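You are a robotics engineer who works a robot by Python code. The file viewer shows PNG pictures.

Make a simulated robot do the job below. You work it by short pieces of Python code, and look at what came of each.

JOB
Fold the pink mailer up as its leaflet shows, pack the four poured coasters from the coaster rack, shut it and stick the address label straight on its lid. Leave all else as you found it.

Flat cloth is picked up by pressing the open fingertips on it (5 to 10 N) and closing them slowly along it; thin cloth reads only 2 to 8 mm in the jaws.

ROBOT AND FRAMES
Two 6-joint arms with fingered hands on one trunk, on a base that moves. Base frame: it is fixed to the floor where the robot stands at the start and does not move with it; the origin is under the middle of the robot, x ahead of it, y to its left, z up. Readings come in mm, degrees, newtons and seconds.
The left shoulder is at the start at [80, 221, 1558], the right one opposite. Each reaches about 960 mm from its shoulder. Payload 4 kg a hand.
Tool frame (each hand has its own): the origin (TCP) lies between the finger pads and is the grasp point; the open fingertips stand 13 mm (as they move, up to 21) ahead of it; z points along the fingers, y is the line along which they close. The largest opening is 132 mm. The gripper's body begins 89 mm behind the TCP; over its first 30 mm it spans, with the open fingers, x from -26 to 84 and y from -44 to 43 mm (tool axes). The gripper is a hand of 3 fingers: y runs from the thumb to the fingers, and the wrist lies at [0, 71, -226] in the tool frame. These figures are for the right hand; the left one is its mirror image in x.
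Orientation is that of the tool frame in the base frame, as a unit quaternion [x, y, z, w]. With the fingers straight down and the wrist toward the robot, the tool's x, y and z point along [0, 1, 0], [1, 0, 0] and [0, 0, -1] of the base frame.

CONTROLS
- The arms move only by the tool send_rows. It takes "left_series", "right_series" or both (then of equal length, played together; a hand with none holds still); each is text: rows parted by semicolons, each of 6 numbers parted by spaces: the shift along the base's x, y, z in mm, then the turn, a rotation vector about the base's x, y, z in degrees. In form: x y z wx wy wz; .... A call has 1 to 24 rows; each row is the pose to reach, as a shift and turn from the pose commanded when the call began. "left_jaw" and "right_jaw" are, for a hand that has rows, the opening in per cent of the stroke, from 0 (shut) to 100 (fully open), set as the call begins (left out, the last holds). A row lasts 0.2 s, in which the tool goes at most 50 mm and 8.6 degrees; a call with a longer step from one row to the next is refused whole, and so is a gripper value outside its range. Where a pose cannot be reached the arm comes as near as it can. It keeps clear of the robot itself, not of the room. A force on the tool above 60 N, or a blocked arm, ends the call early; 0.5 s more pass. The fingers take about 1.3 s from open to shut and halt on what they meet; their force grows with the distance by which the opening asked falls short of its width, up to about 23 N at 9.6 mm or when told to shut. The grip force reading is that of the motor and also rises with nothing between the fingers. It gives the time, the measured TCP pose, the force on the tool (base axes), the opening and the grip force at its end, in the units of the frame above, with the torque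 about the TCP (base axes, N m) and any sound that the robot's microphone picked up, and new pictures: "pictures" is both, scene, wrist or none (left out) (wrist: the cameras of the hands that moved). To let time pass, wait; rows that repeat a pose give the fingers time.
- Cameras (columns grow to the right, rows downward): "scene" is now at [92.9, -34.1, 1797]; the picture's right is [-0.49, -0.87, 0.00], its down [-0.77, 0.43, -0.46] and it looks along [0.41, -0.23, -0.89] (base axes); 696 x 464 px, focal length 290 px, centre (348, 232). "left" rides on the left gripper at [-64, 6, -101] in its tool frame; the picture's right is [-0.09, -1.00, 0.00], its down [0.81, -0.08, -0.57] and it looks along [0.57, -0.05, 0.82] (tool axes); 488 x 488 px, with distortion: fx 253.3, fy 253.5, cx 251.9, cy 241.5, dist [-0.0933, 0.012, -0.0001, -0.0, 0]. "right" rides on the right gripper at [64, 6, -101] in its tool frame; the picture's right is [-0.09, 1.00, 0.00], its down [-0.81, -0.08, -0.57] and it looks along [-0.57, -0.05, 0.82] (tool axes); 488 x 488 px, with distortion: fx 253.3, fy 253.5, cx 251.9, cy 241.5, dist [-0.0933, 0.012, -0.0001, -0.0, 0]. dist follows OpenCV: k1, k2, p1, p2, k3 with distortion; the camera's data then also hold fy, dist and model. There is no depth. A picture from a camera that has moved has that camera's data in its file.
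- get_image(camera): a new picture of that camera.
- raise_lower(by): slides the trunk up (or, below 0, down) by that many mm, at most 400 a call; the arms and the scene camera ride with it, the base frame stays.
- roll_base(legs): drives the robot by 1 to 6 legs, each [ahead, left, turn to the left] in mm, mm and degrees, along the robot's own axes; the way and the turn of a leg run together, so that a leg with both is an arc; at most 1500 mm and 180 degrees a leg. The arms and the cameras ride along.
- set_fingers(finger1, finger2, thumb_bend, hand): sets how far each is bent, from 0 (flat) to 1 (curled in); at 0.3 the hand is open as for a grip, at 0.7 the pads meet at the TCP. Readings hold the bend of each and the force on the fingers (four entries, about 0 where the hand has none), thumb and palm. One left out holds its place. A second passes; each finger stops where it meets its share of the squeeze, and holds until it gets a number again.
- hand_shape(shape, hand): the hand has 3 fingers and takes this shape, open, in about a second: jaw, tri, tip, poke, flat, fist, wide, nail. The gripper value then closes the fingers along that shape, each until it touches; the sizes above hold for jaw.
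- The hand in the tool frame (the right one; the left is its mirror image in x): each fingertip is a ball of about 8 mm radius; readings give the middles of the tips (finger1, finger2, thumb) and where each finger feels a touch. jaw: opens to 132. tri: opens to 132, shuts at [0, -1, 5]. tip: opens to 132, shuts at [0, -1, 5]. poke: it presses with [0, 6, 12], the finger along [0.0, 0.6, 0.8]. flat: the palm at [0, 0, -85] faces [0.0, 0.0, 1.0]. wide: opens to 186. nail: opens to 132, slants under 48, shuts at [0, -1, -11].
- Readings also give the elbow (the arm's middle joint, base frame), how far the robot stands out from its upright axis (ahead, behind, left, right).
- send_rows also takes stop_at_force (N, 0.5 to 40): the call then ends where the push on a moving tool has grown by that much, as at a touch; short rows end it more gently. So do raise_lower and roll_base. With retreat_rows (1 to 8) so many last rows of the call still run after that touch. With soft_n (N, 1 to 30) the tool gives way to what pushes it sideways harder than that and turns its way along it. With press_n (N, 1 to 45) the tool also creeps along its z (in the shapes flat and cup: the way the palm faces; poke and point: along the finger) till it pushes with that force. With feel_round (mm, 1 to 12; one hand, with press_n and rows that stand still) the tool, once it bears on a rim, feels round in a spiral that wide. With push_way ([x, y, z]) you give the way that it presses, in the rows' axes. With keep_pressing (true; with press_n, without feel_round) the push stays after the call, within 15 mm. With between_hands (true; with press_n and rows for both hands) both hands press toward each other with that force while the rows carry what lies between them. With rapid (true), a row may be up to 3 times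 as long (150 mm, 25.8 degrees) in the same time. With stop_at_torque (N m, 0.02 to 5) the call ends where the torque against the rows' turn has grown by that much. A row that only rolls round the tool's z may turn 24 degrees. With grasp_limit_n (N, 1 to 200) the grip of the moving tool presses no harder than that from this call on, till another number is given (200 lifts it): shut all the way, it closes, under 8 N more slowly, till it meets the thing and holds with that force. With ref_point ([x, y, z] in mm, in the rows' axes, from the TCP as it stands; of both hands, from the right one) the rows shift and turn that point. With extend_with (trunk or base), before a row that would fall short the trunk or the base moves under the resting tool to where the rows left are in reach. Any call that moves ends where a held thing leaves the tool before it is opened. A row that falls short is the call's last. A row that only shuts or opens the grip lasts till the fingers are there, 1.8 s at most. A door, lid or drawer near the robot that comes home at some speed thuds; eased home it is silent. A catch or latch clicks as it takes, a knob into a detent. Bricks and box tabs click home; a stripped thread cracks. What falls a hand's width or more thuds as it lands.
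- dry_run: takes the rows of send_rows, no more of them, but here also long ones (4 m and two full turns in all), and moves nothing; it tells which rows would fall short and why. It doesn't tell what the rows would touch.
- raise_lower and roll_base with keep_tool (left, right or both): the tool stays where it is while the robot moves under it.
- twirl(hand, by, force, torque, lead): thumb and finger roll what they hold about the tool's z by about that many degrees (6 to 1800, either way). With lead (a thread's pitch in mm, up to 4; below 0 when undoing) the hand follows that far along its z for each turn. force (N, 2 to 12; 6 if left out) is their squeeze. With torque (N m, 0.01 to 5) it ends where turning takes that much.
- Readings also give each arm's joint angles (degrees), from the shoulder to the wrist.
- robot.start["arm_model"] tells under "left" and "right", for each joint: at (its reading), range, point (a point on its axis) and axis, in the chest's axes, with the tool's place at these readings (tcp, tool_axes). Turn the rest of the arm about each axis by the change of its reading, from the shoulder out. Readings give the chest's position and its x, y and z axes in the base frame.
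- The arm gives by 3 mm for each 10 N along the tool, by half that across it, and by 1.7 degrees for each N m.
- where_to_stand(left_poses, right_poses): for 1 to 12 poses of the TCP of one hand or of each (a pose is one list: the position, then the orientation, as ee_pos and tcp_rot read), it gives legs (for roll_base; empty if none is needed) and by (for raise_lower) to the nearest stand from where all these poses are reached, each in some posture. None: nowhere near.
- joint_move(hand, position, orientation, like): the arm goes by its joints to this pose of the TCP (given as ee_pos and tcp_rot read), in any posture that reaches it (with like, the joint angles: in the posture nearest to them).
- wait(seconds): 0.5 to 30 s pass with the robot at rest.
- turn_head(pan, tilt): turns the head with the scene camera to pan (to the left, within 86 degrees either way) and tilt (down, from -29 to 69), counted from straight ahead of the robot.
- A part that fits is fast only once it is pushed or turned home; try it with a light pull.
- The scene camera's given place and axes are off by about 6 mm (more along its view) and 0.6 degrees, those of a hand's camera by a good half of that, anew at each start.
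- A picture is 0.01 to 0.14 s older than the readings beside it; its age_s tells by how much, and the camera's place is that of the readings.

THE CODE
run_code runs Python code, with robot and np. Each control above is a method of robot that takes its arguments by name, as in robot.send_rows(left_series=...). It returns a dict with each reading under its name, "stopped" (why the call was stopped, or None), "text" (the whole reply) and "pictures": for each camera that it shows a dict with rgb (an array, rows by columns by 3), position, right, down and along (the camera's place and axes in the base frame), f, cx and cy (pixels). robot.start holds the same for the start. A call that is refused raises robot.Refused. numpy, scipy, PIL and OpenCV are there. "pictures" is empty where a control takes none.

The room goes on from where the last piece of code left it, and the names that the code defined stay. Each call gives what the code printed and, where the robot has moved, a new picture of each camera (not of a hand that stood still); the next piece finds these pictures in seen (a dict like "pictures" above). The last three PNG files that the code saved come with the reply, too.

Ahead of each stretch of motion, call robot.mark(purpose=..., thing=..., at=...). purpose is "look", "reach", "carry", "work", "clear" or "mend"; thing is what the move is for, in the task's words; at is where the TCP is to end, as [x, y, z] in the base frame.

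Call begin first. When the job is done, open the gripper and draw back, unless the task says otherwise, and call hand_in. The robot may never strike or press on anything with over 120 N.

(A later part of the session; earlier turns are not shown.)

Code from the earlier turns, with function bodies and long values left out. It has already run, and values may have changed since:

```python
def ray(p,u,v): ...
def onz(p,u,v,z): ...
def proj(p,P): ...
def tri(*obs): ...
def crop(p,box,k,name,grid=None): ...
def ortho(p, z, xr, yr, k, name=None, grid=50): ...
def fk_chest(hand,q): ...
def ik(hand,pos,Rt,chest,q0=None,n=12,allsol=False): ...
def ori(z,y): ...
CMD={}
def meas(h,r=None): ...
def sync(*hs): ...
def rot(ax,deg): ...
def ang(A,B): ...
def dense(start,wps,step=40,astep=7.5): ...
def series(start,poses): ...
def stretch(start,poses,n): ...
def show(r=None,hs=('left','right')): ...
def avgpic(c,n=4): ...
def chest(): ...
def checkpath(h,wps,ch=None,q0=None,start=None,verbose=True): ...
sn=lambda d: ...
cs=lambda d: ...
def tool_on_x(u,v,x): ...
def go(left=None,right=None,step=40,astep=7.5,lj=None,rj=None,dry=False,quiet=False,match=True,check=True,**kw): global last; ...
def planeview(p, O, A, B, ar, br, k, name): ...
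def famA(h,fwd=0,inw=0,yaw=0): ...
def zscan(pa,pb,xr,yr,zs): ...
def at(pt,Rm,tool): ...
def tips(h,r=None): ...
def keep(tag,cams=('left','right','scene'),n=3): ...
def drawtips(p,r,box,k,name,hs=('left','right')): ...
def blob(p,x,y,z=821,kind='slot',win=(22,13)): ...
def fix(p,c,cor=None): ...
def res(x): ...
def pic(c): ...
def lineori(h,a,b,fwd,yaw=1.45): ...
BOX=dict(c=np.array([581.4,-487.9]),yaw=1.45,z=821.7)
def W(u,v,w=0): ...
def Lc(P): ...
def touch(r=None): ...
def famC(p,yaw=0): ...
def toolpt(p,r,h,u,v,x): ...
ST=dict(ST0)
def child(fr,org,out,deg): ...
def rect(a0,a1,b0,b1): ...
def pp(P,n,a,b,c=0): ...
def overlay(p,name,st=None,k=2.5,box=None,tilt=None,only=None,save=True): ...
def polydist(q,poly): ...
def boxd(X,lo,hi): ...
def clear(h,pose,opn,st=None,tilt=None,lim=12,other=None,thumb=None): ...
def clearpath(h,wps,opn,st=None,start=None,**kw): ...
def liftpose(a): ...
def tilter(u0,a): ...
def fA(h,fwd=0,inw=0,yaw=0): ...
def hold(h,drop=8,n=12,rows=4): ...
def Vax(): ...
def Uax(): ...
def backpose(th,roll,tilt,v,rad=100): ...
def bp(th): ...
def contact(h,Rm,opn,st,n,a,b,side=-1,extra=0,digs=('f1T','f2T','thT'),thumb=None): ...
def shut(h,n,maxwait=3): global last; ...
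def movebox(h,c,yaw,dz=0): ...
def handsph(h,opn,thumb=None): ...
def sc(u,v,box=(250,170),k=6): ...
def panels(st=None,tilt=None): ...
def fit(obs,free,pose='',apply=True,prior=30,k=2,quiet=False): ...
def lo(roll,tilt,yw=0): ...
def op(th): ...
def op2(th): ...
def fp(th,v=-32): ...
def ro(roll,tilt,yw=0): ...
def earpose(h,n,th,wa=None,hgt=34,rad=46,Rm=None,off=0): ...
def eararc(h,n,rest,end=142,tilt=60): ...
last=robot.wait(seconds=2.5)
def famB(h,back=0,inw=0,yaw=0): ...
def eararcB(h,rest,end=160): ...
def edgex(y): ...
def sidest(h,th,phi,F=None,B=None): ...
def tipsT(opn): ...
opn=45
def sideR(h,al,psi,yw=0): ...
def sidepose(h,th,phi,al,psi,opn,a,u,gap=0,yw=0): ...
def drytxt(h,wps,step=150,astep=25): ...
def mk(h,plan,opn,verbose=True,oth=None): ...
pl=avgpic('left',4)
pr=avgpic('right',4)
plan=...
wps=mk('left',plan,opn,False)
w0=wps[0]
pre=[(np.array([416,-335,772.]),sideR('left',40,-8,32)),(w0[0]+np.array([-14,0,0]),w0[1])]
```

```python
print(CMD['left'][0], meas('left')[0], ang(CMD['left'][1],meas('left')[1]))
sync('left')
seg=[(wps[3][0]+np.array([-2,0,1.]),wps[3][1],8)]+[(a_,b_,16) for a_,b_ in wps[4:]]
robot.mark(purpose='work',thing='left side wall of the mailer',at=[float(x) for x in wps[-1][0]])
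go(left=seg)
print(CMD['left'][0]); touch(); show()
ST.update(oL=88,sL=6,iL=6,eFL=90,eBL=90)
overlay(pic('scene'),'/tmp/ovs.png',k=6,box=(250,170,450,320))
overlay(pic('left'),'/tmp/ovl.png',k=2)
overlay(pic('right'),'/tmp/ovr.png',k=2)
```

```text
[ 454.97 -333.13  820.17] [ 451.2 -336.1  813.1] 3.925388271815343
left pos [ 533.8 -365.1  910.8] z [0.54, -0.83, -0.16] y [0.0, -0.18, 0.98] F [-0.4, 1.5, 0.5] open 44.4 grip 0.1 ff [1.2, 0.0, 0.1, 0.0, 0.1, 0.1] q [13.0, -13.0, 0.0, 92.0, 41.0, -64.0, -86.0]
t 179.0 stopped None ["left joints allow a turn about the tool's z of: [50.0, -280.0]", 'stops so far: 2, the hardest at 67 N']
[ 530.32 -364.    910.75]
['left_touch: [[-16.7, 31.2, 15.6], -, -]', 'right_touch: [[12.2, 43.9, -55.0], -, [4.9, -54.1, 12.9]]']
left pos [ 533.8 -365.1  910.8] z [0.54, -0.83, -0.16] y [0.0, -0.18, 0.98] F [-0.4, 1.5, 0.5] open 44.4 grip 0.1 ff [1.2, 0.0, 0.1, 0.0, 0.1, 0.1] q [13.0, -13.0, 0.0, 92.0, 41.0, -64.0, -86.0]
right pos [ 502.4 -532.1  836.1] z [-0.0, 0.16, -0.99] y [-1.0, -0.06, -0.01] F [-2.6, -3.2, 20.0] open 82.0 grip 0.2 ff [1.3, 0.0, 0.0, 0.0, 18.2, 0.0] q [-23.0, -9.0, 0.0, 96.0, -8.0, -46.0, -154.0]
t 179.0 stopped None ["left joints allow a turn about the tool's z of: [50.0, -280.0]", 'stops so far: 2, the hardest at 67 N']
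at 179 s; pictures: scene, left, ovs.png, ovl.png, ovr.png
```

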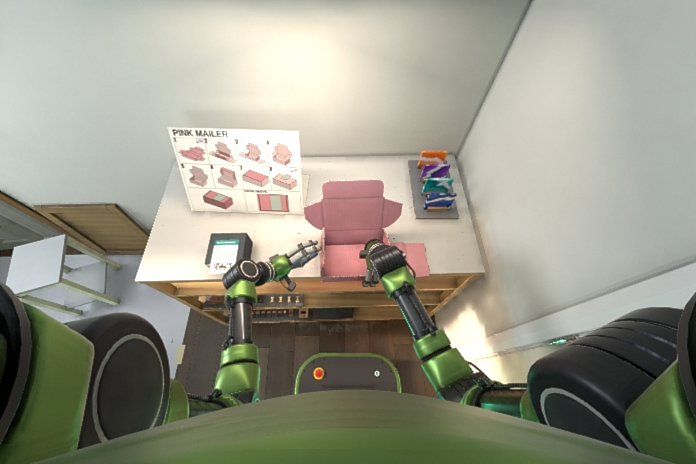

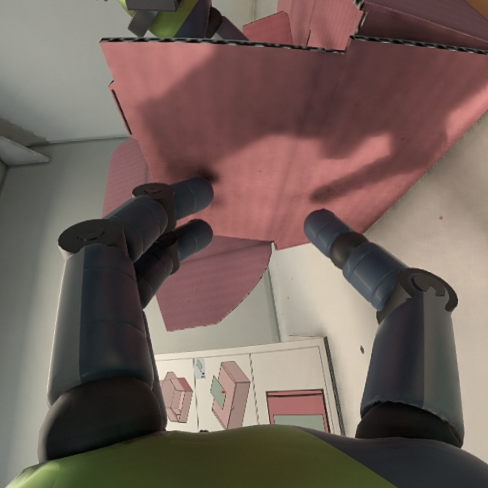

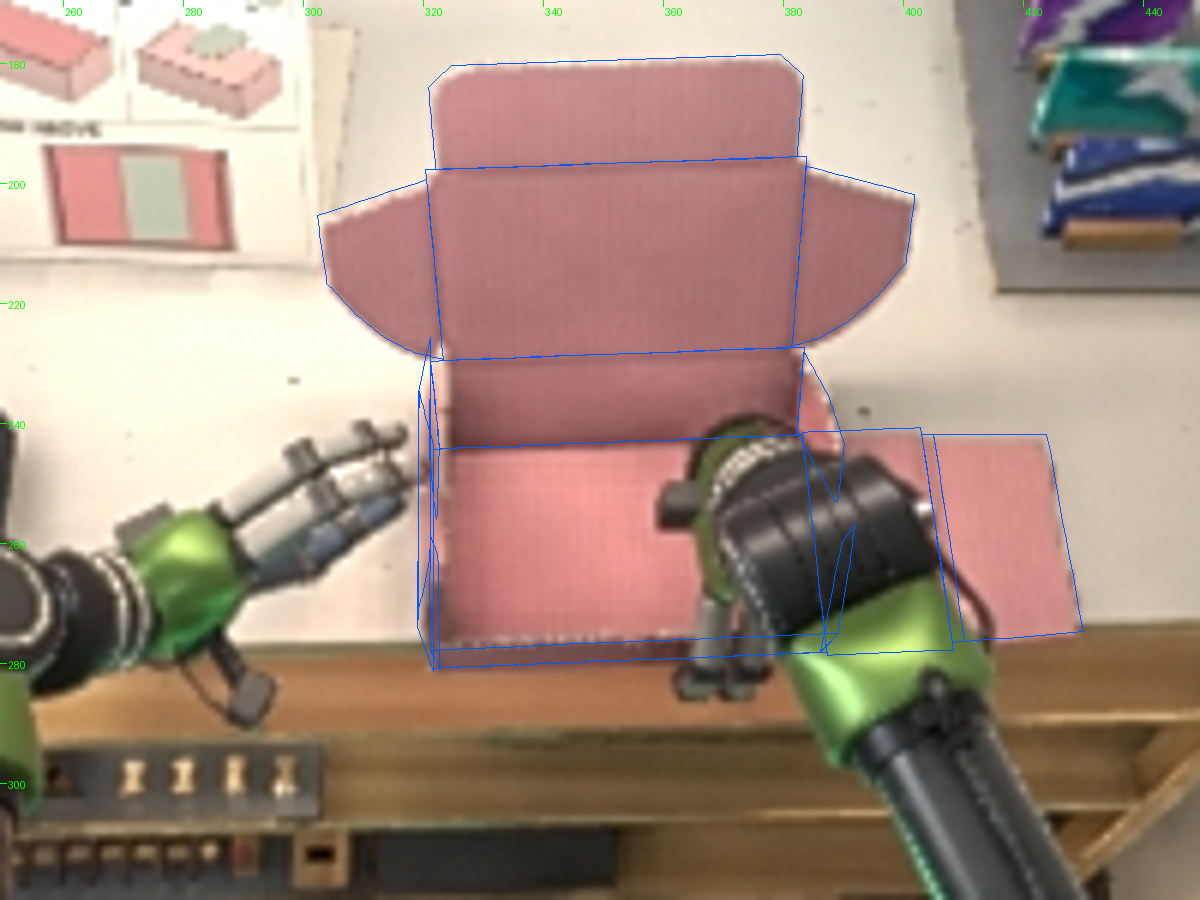

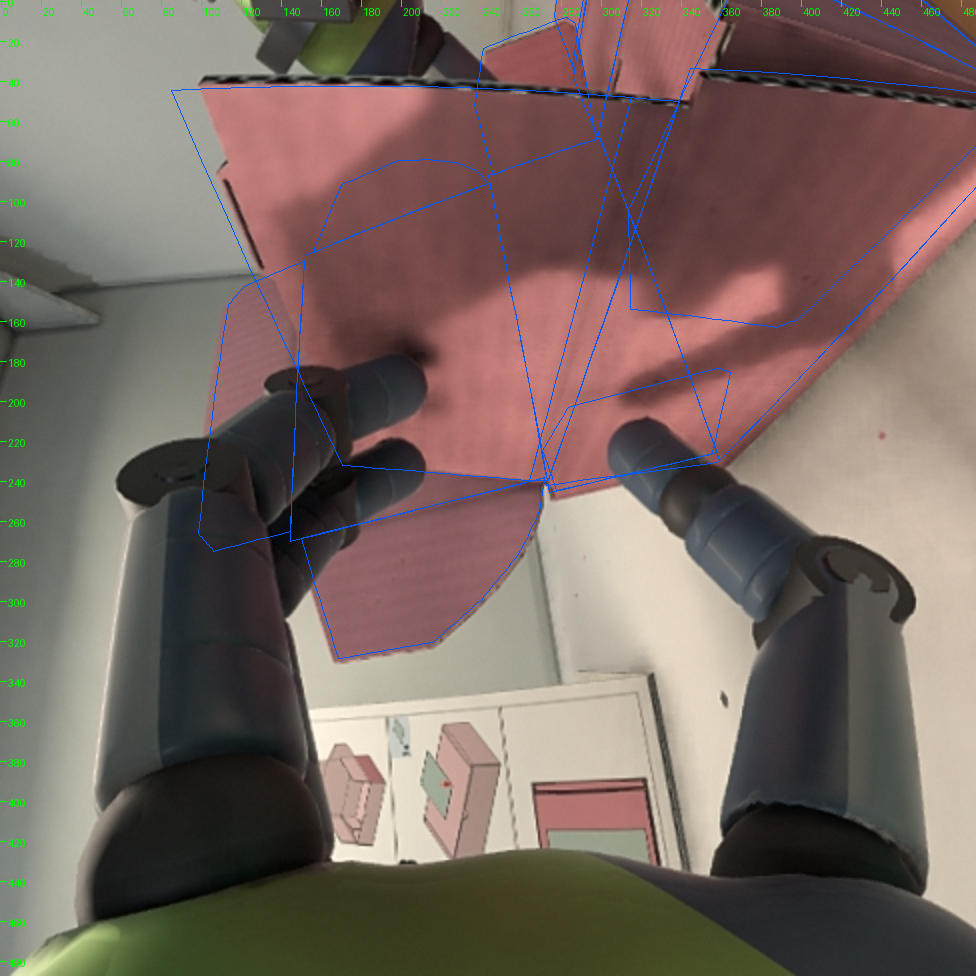

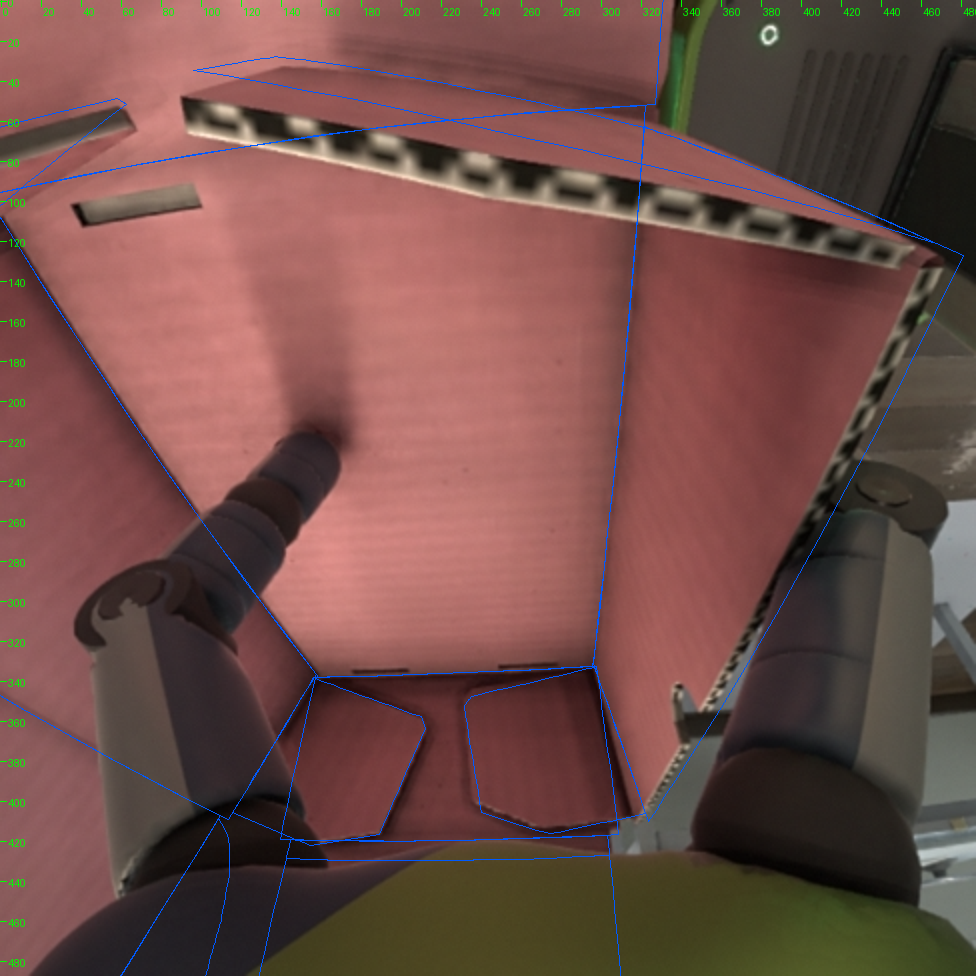

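```python
sync('left')
plan2=[(90,118,111,64,40,2,0,0),(90,138,124,68,41,2,0,0),(90,160,140,72,41,2,0,0),(90,180,153,76,40,2,0,0),(90,200,162,79,40,2,0,0)]
ST.update(oL=90,eFL=90,eBL=90)
w2=mk('left',plan2,opn,oth=(meas('right'),82))
t_=drytxt('left',w2); print(t_)
ok=all(min([v[0] for k,v in clear('left',q,opn,sidest('left',90,pl_[1]),other=(meas('right'),82),lim=10).items() if k not in('oL','sL','iL','eBL','eFL')]+[99])>5 for q,pl_ in zip(w2,plan2))
if ok and 'every row' in t_:
    robot.mark(purpose='work',thing='left inner wall of the mailer',at=[float(x) for x in w2[-1][0]])
    go(left=[(a_,b_,9) for a_,b_ in w2],astep=5)
    print(CMD['left'][0],[Lc(q) for q in tips('left')]); touch(); show()
    ST.update(sL=55,iL=55)
    overlay(pic('scene'),'/tmp/ovs.png',k=6,box=(250,170,450,320))
    overlay(pic('left'),'/tmp/ovl.png',k=2)
    overlay(pic('right'),'/tmp/ovr.png',k=2)
```

```text
90 118 wrist [ 425. -216. 1053.] th [  2. 123.  61.] gap 5.3 [ 13. 106. 121.] [ -9.  96. 117.] {'oL': (5, 'thT'), 'sL': (7, 'thT'), 'iL': (0, 'f1T')}
90 138 wrist [ 441. -257. 1090.] th [  2. 119.  63.] gap 0.9 [ 13.  88. 117.] [ -9.  80. 112.] {'oL': (0, 'thT'), 'sL': (2, 'thT'), 'iL': (0, 'f1T')}
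90 160 wrist [ 458. -315. 1119.] th [  2. 117.  63.] gap -0.8 [ 13.  72. 105.] [ -9.  67. 100.] {'oL': (-1, 'thT'), 'sL': (1, 'thT'), 'iL': (0, 'f1T')}
90 180 wrist [ 476. -366. 1128.] th [  2. 118.  60.] gap -0.3 [14. 64. 90.] [-10.  61.  85.] {'oL': (-1, 'thT'), 'sL': (4, 'thT'), 'iL': (0, 'f1T')}
90 200 wrist [ 489. -402. 1122.] th [  2. 119.  53.] gap 0.7 [14. 61. 74.] [-10.  59.  69.] {'oL': (0, 'thT'), 'iL': (0, 'f1T')}
every row is in reach
left pos [ 532.3 -401.9  894.5] z [0.2, -0.3, -0.93] y [0.04, -0.95, 0.32] F [-1.0, 2.9, 12.8] open 45.2 grip 0.0 ff [12.6, 0.1, 0.0, 0.0, 0.0, 0.0] q [-23.0, -0.0, 0.0, 98.0, -24.0, -98.0, -62.0]
t 182.6 stopped None ["left joints allow a turn about the tool's z of: [100.0, -40.0]", 'stops so far: 2, the hardest at 67 N']
[ 532.19 -401.59  888.64] [array([-9.2 , 59.71, 75.49]), array([14.44, 60.25, 78.04]), array([  2.07, 118.73,  58.86])]
['left_touch: [[-17.0, 30.6, 13.3], -, -]', 'right_touch: [[11.6, 43.4, -55.3], -, [5.3, -55.2, 12.5]]']
left pos [ 532.3 -401.9  894.5] z [0.2, -0.3, -0.93] y [0.04, -0.95, 0.32] F [-1.0, 2.9, 12.8] open 45.2 grip 0.0 ff [12.6, 0.1, 0.0, 0.0, 0.0, 0.0] q [-23.0, -0.0, 0.0, 98.0, -24.0, -98.0, -62.0]
right pos [ 502.3 -532.1  836.1] z [0.0, 0.16, -0.99] y [-1.0, -0.06, -0.01] F [-1.6, -2.4, 18.8] open 81.5 grip 0.0 ff [0.9, 0.0, 0.0, 0.0, 18.1, 0.1] q [-23.0, -9.0, 0.0, 95.0, -8.0, -46.0, -154.0]
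t 182.6 stopped None ["left joints allow a turn about the tool's z of: [100.0, -40.0]", 'stops so far: 2, the hardest at 67 N']
at 183 s; pictures: scene, left, ovs.png, ovl.png, ovr.png
```

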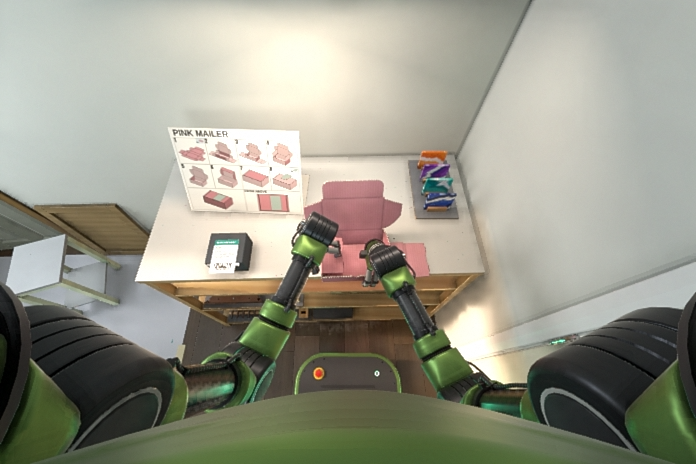

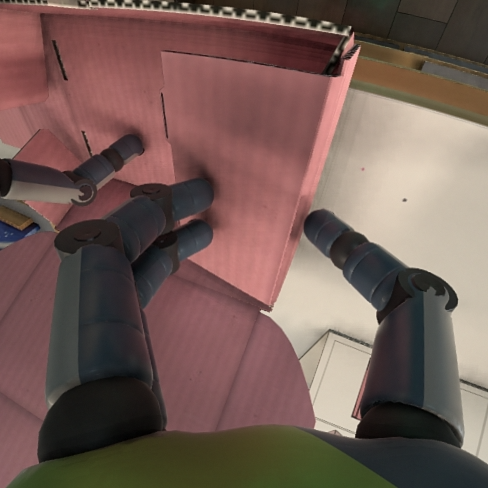

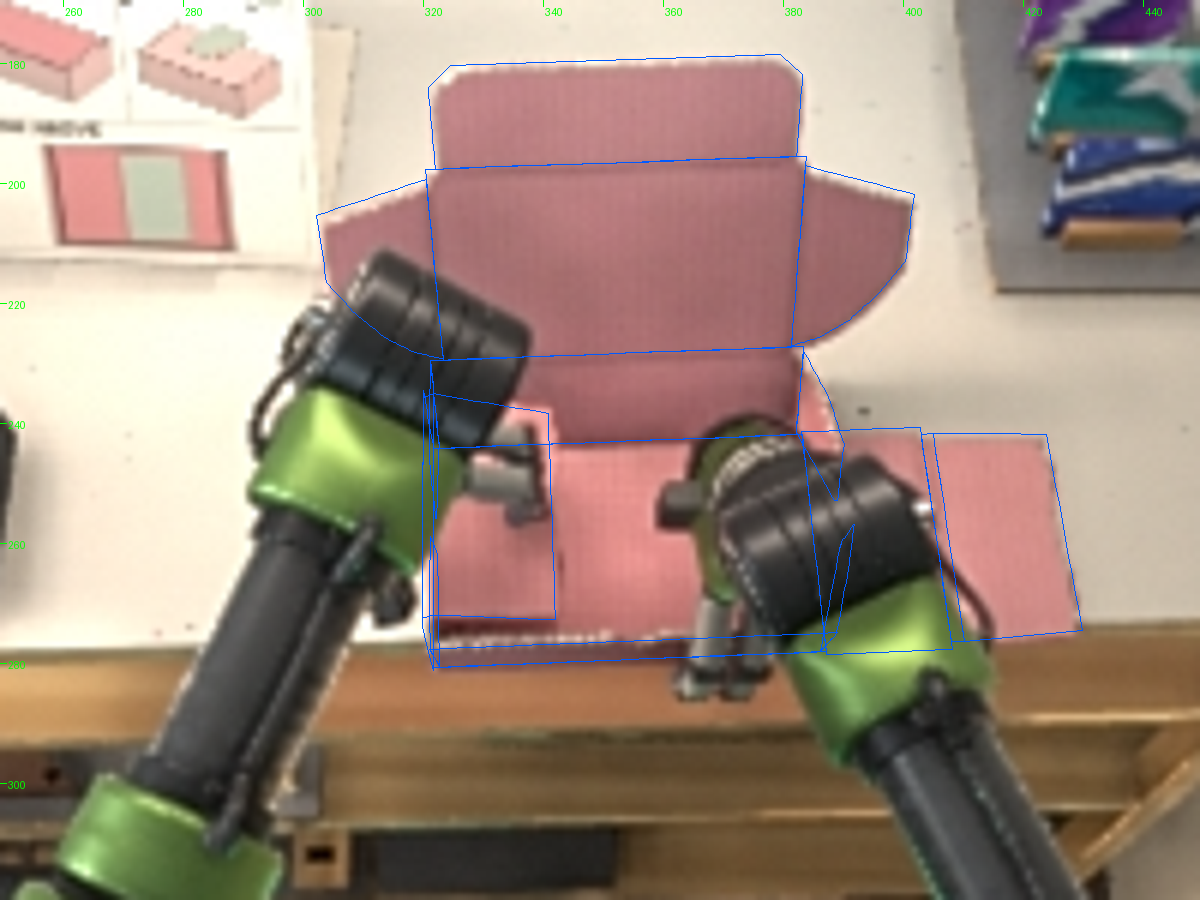

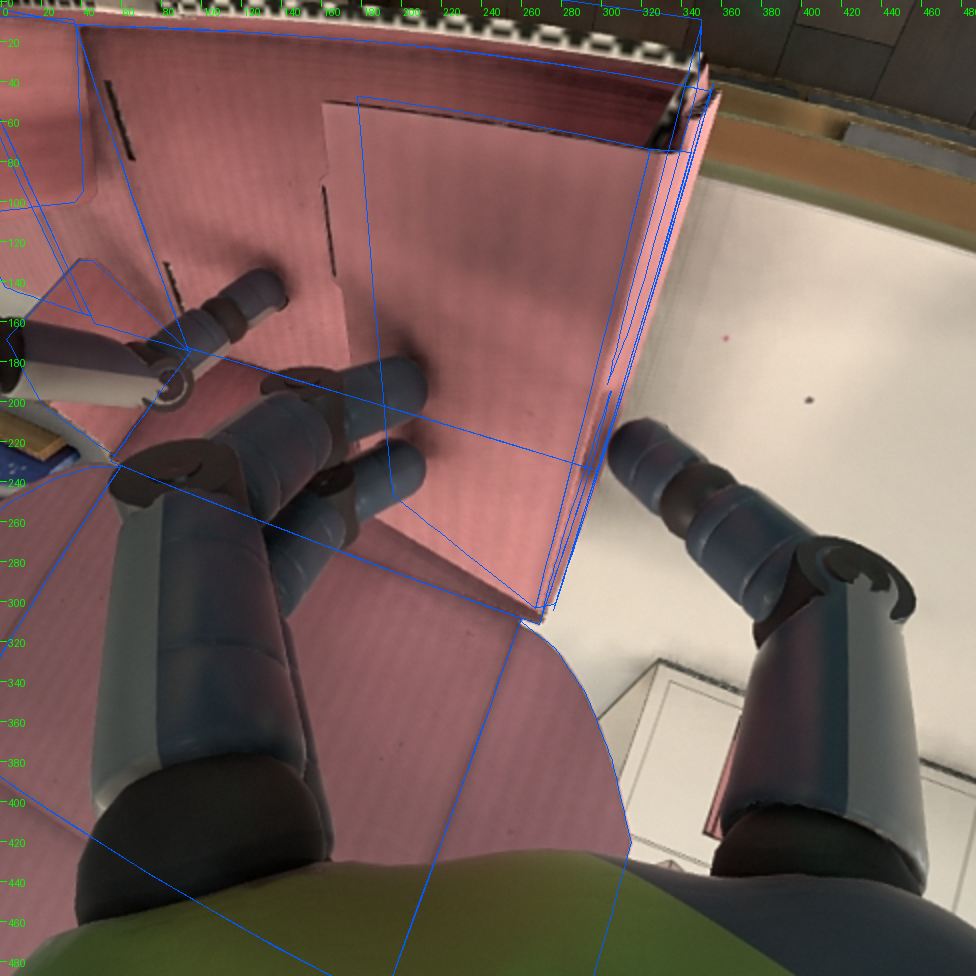

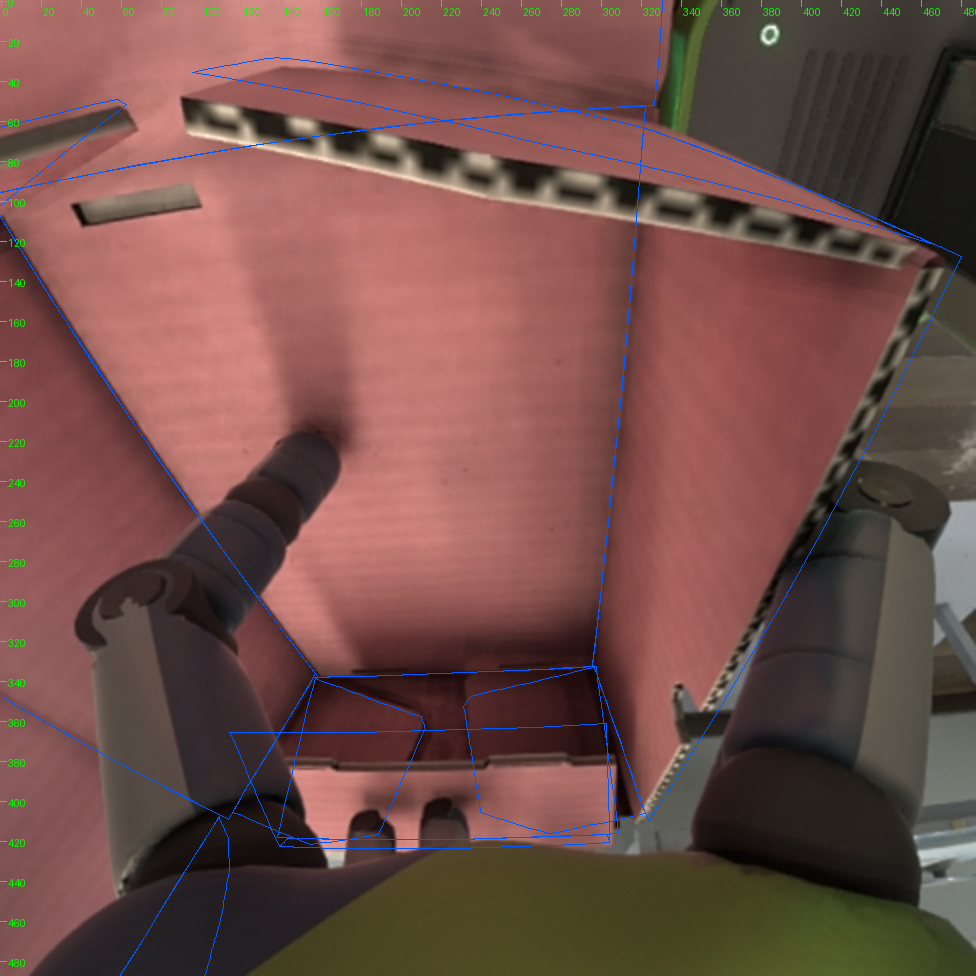

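```python
pl=avgpic('left',6); pr=avgpic('right',6); psn=avgpic('scene',4)
def bright(p,g=0.6):
    q=dict(p); q['rgb']=(255*(p['rgb']/255.)**g).astype(np.uint8); return q
crop(bright(pr),(130,310,340,430),5.5,'/tmp/b.png',grid=10)
crop(bright(pl,0.8),(280,0,380,100),9,'/tmp/a.png',grid=10)
crop(bright(pl,0.8),(200,240,300,340),9,'/tmp/c.png',grid=10)
```

```text
at 183 s; pictures: b.png, a.png, c.png
```

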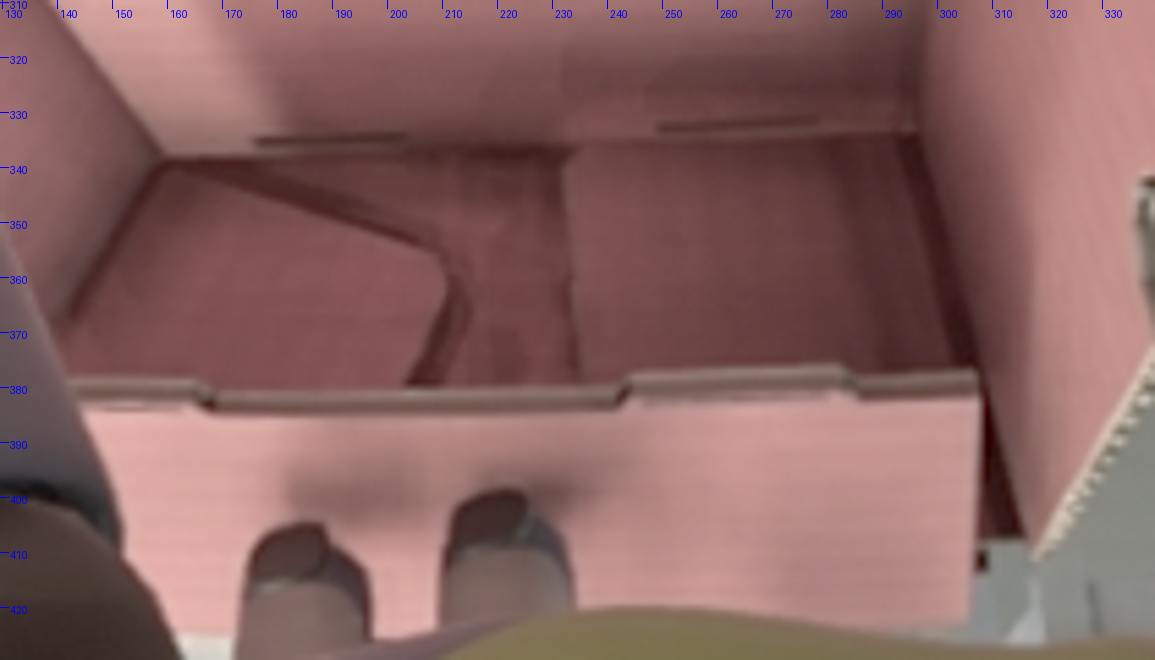

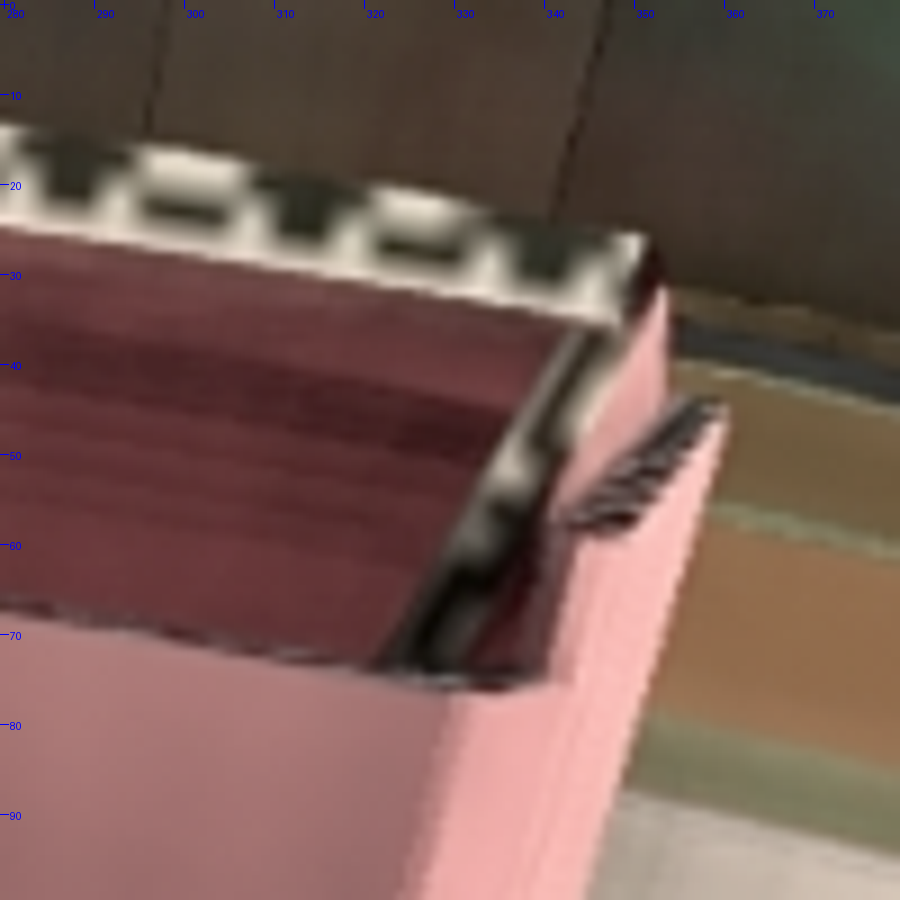

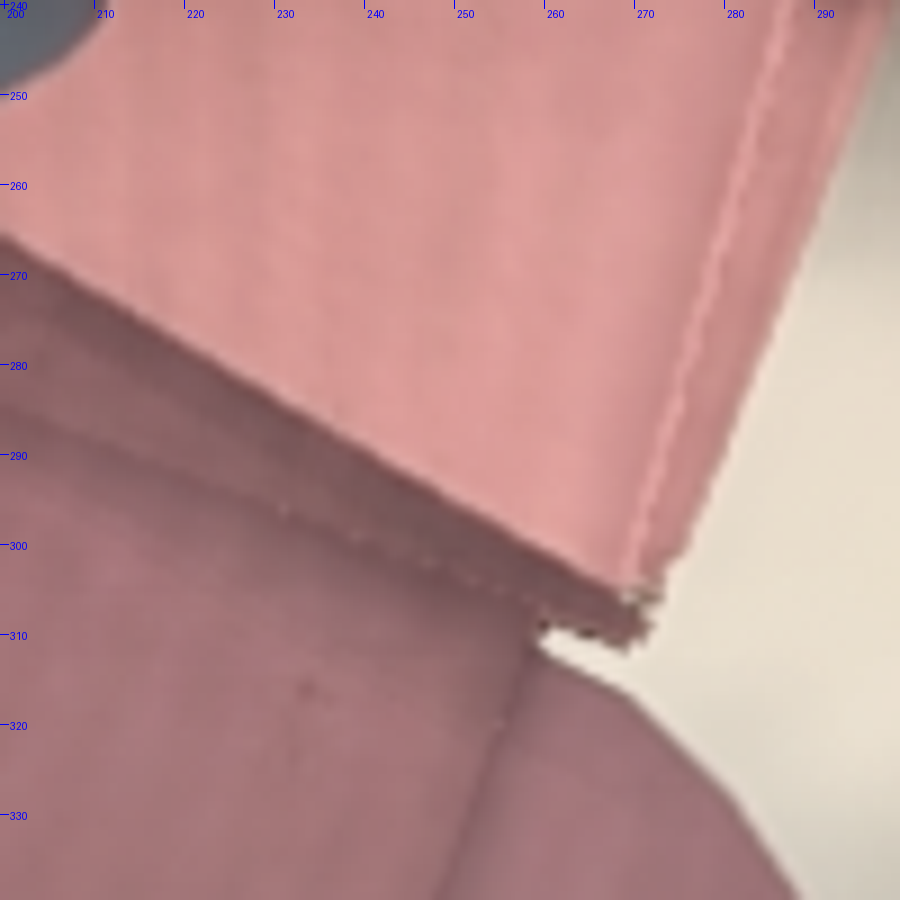

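```python
pL,RL=CMD['left']
tg=pL+Vax()*4+np.array([0,0,7.])
robot.mark(purpose='mend',thing='left inner wall of the mailer',at=[float(x) for x in tg])
go(left=[(tg,RL,4)])
touch()
sync('right')
pR,RR=CMD['right']
th_=tips('right')[2]
Q=rot(Vax(),7.5)
tp=(th_+Q@(pR-th_),Q@RR)
print(tp[0], clear('right',tp,82,dict(ST,F=88),other=(meas('left'),45),lim=10))
robot.mark(purpose='work',thing='front wall of the mailer',at=[float(x) for x in tp[0]])
go(right=[tp],astep=2.5,press_n=20,keep_pressing=True,push_way=[0,0,-1])
touch(); show()
pl=avgpic('left',3); pr=avgpic('right',3)
overlay(bright(pr,0.7),'/tmp/ovr.png',k=2); overlay(pl,'/tmp/ovl.png',k=2)
```

```text
left pos [ 530.7 -397.7  896.7] z [0.2, -0.3, -0.93] y [0.04, -0.95, 0.31] F [-0.1, -0.4, 3.8] open 43.9 grip 0.0 ff [3.7, 0.1, 0.0, 0.1, 0.0, 0.1] q [-23.0, -1.0, 0.0, 99.0, -24.0, -99.0, -63.0]
t 183.9 stopped None ["left joints allow a turn about the tool's z of: [100.0, -30.0]", 'stops so far: 2, the hardest at 67 N']
['left_touch: [[-16.5, 33.5, 16.1], -, -]', 'right_touch: [[11.8, 44.5, -55.3], -, [4.5, -55.0, 12.3]]']
[ 503.31 -532.17  842.65] {'base': (1, 'thT'), 'F': (-3, 'f11'), 'table': (3, 'thT')}
right pos [ 506.3 -532.9  842.4] z [-0.11, 0.15, -0.98] y [-0.99, -0.06, 0.1] F [-1.0, 0.1, 24.3] open 81.0 grip 0.1 ff [0.6, 0.2, 0.1, 0.0, 25.3, 0.0] q [-21.0, -5.0, 0.0, 94.0, -4.0, -54.0, -157.0]
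t 185.4 stopped None ["right joints allow a turn about the tool's z of: [110.0, -10.0]", 'stops so far: 2, the hardest at 67 N']
['left_touch: [[-15.3, 31.0, 13.6], -, -]', 'right_touch: [[11.9, 50.7, -44.4], -, [5.0, -53.8, 12.7]]']
left pos [ 530.8 -397.8  896.8] z [0.2, -0.3, -0.93] y [0.04, -0.95, 0.31] F [0.8, -1.7, 3.7] open 44.7 grip 0.1 ff [3.6, 0.1, 0.0, 0.0, 0.2, 0.0] q [-23.0, -1.0, 0.0, 99.0, -24.0, -99.0, -63.0]
right pos [ 506.3 -532.9  842.4] z [-0.11, 0.15, -0.98] y [-0.99, -0.06, 0.1] F [-1.0, 0.1, 24.3] open 81.0 grip 0.1 ff [0.6, 0.2, 0.1, 0.0, 25.3, 0.0] q [-21.0, -5.0, 0.0, 94.0, -4.0, -54.0, -157.0]
t 185.4 stopped None ["right joints allow a turn about the tool's z of: [110.0, -10.0]", 'stops so far: 2, the hardest at 67 N']
at 185 s; pictures: scene, right, left, ovr.png, ovl.png
```

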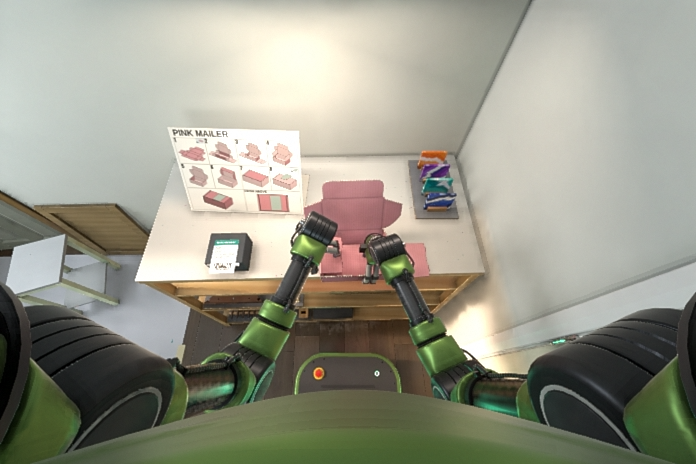

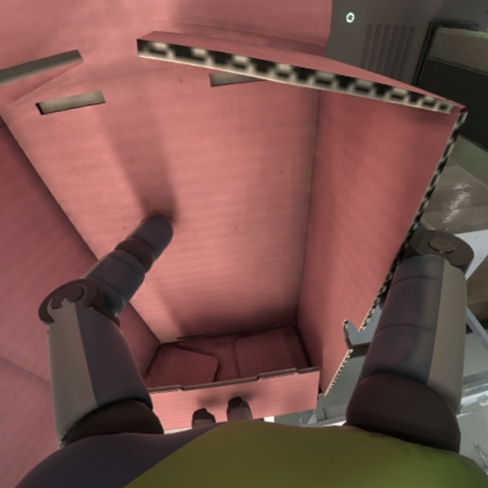

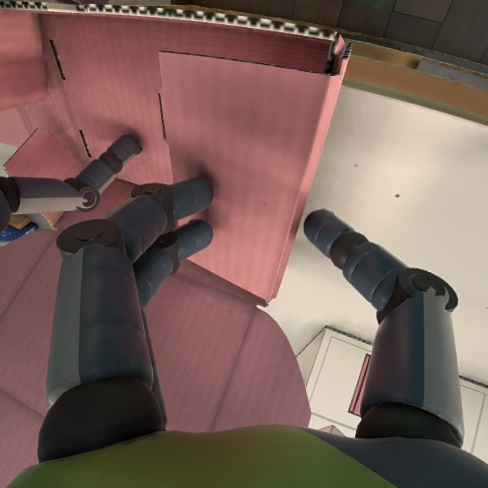

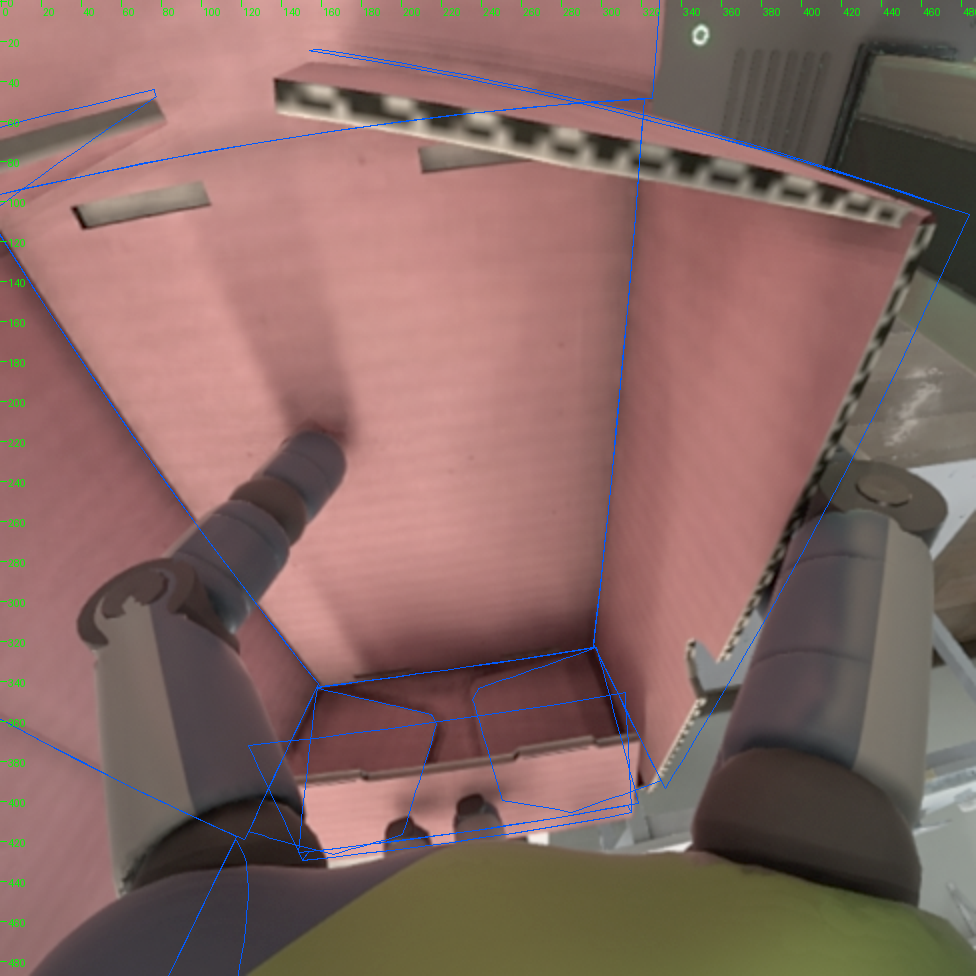

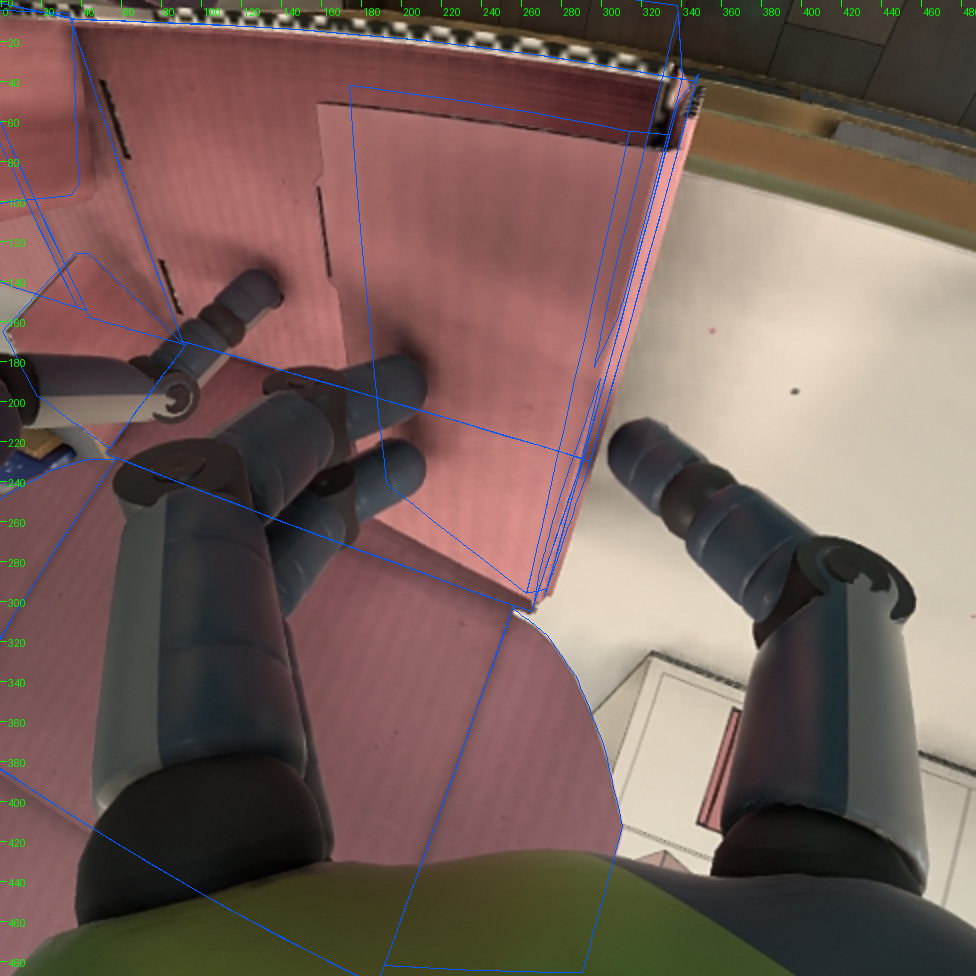

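```python
ST.update(F=83,eFL=95)
sync('left')
opn=39
plan3=[(89,198,160,79,36,2,0,0),(89,215,166,80,37,2,0,0),(89,228,168,81,40,2,0,0)]
w3=mk('left',plan3,opn,oth=(meas('right'),82))
robot.mark(purpose='work',thing='left inner wall of the mailer',at=[float(x) for x in w3[-1][0]])
go(left=[(a_,b_,5) for a_,b_ in w3],astep=4,lj=30,stop_at_force=9)
print(CMD['left'][0],[Lc(q) for q in tips('left')]); touch(); show()
ST.update(oL=89,sL=69,iL=69)
pl=avgpic('left',3); pr=avgpic('right',3)
crop(bright(pr),(130,290,350,430),5,'/tmp/b.png',grid=10); overlay(pl,'/tmp/ovl.png',k=2)
```

```text
89 198 wrist [ 489. -392. 1124.] th [  2. 117.  55.] gap -1.5 [14. 66. 76.] [-10.  64.  72.] {'oL': (-2, 'thT'), 'sL': (7, 'thT'), 'iL': (0, 'f1T')}
89 215 wrist [ 494. -415. 1115.] th [  2. 120.  48.] gap 0.7 [14. 66. 63.] [-10.  65.  59.] {'oL': (0, 'thT'), 'iL': (0, 'f1T')}
89 228 wrist [ 498. -422. 1104.] th [  2. 121.  39.] gap 2.8 [14. 67. 52.] [-10.  67.  48.] {'oL': (2, 'thT'), 'iL': (0, 'f1T')}
left pos [ 532.2 -398.9  895.3] z [0.2, -0.32, -0.92] y [0.03, -0.94, 0.34] F [-0.5, 0.4, 3.6] open 40.3 grip 2.2 ff [3.5, 0.0, 0.1, 0.0, 1.1, 0.0] q [-22.0, -1.0, 0.0, 98.0, -22.0, -98.0, -64.0]
t 186.8 stopped stopped in row 4 (left hand): the force on the tool changed by as much as was asked; the commanded pose now lies on the row's line, as far along as the tool got ["left joints allow a turn about the tool's z of: [100.0, -40.0]", 'stops so far: 2, the hardest at 67 N', "stopped in row 4 (left hand): the force on the tool changed by as much as was asked; the commanded pose now lies on the row's line, as far along as the tool got"]
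[ 532.2 -398.9  895.3] [array([-9.46, 62.76, 76.04]), array([13.83, 67.4 , 79.08]), array([  1.52, 118.42,  60.4 ])]
['left_touch: [[-16.2, 31.0, 15.6], -, [-0.1, -20.5, 6.0]]', 'right_touch: [[12.2, 50.0, -42.4], -, [5.0, -54.6, 14.2]]']
left pos [ 532.2 -398.9  895.3] z [0.2, -0.32, -0.92] y [0.03, -0.94, 0.34] F [-0.5, 0.4, 3.6] open 40.3 grip 2.2 ff [3.5, 0.0, 0.1, 0.0, 1.1, 0.0] q [-22.0, -1.0, 0.0, 98.0, -22.0, -98.0, -64.0]
right pos [ 504.6 -531.4  843.9] z [-0.12, 0.15, -0.98] y [-0.99, -0.06, 0.11] F [-0.9, -0.2, 20.1] open 82.5 grip 0.0 ff [0.8, 0.1, 0.0, 0.0, 21.0, 0.0] q [-21.0, -5.0, 0.0, 94.0, -4.0, -54.0, -158.0]
t 186.8 stopped stopped in row 4 (left hand): the force on the tool changed by as much as was asked; the commanded pose now lies on the row's line, as far along as the tool got ["left joints allow a turn about the tool's z of: [100.0, -40.0]", 'stops so far: 2, the hardest at 67 N', "stopped in row 4 (left hand): the force on the tool changed by as much as was asked; the commanded pose now lies on the row's line, as far along as the tool got"]
at 187 s; pictures: scene, left, b.png, ovl.png
```

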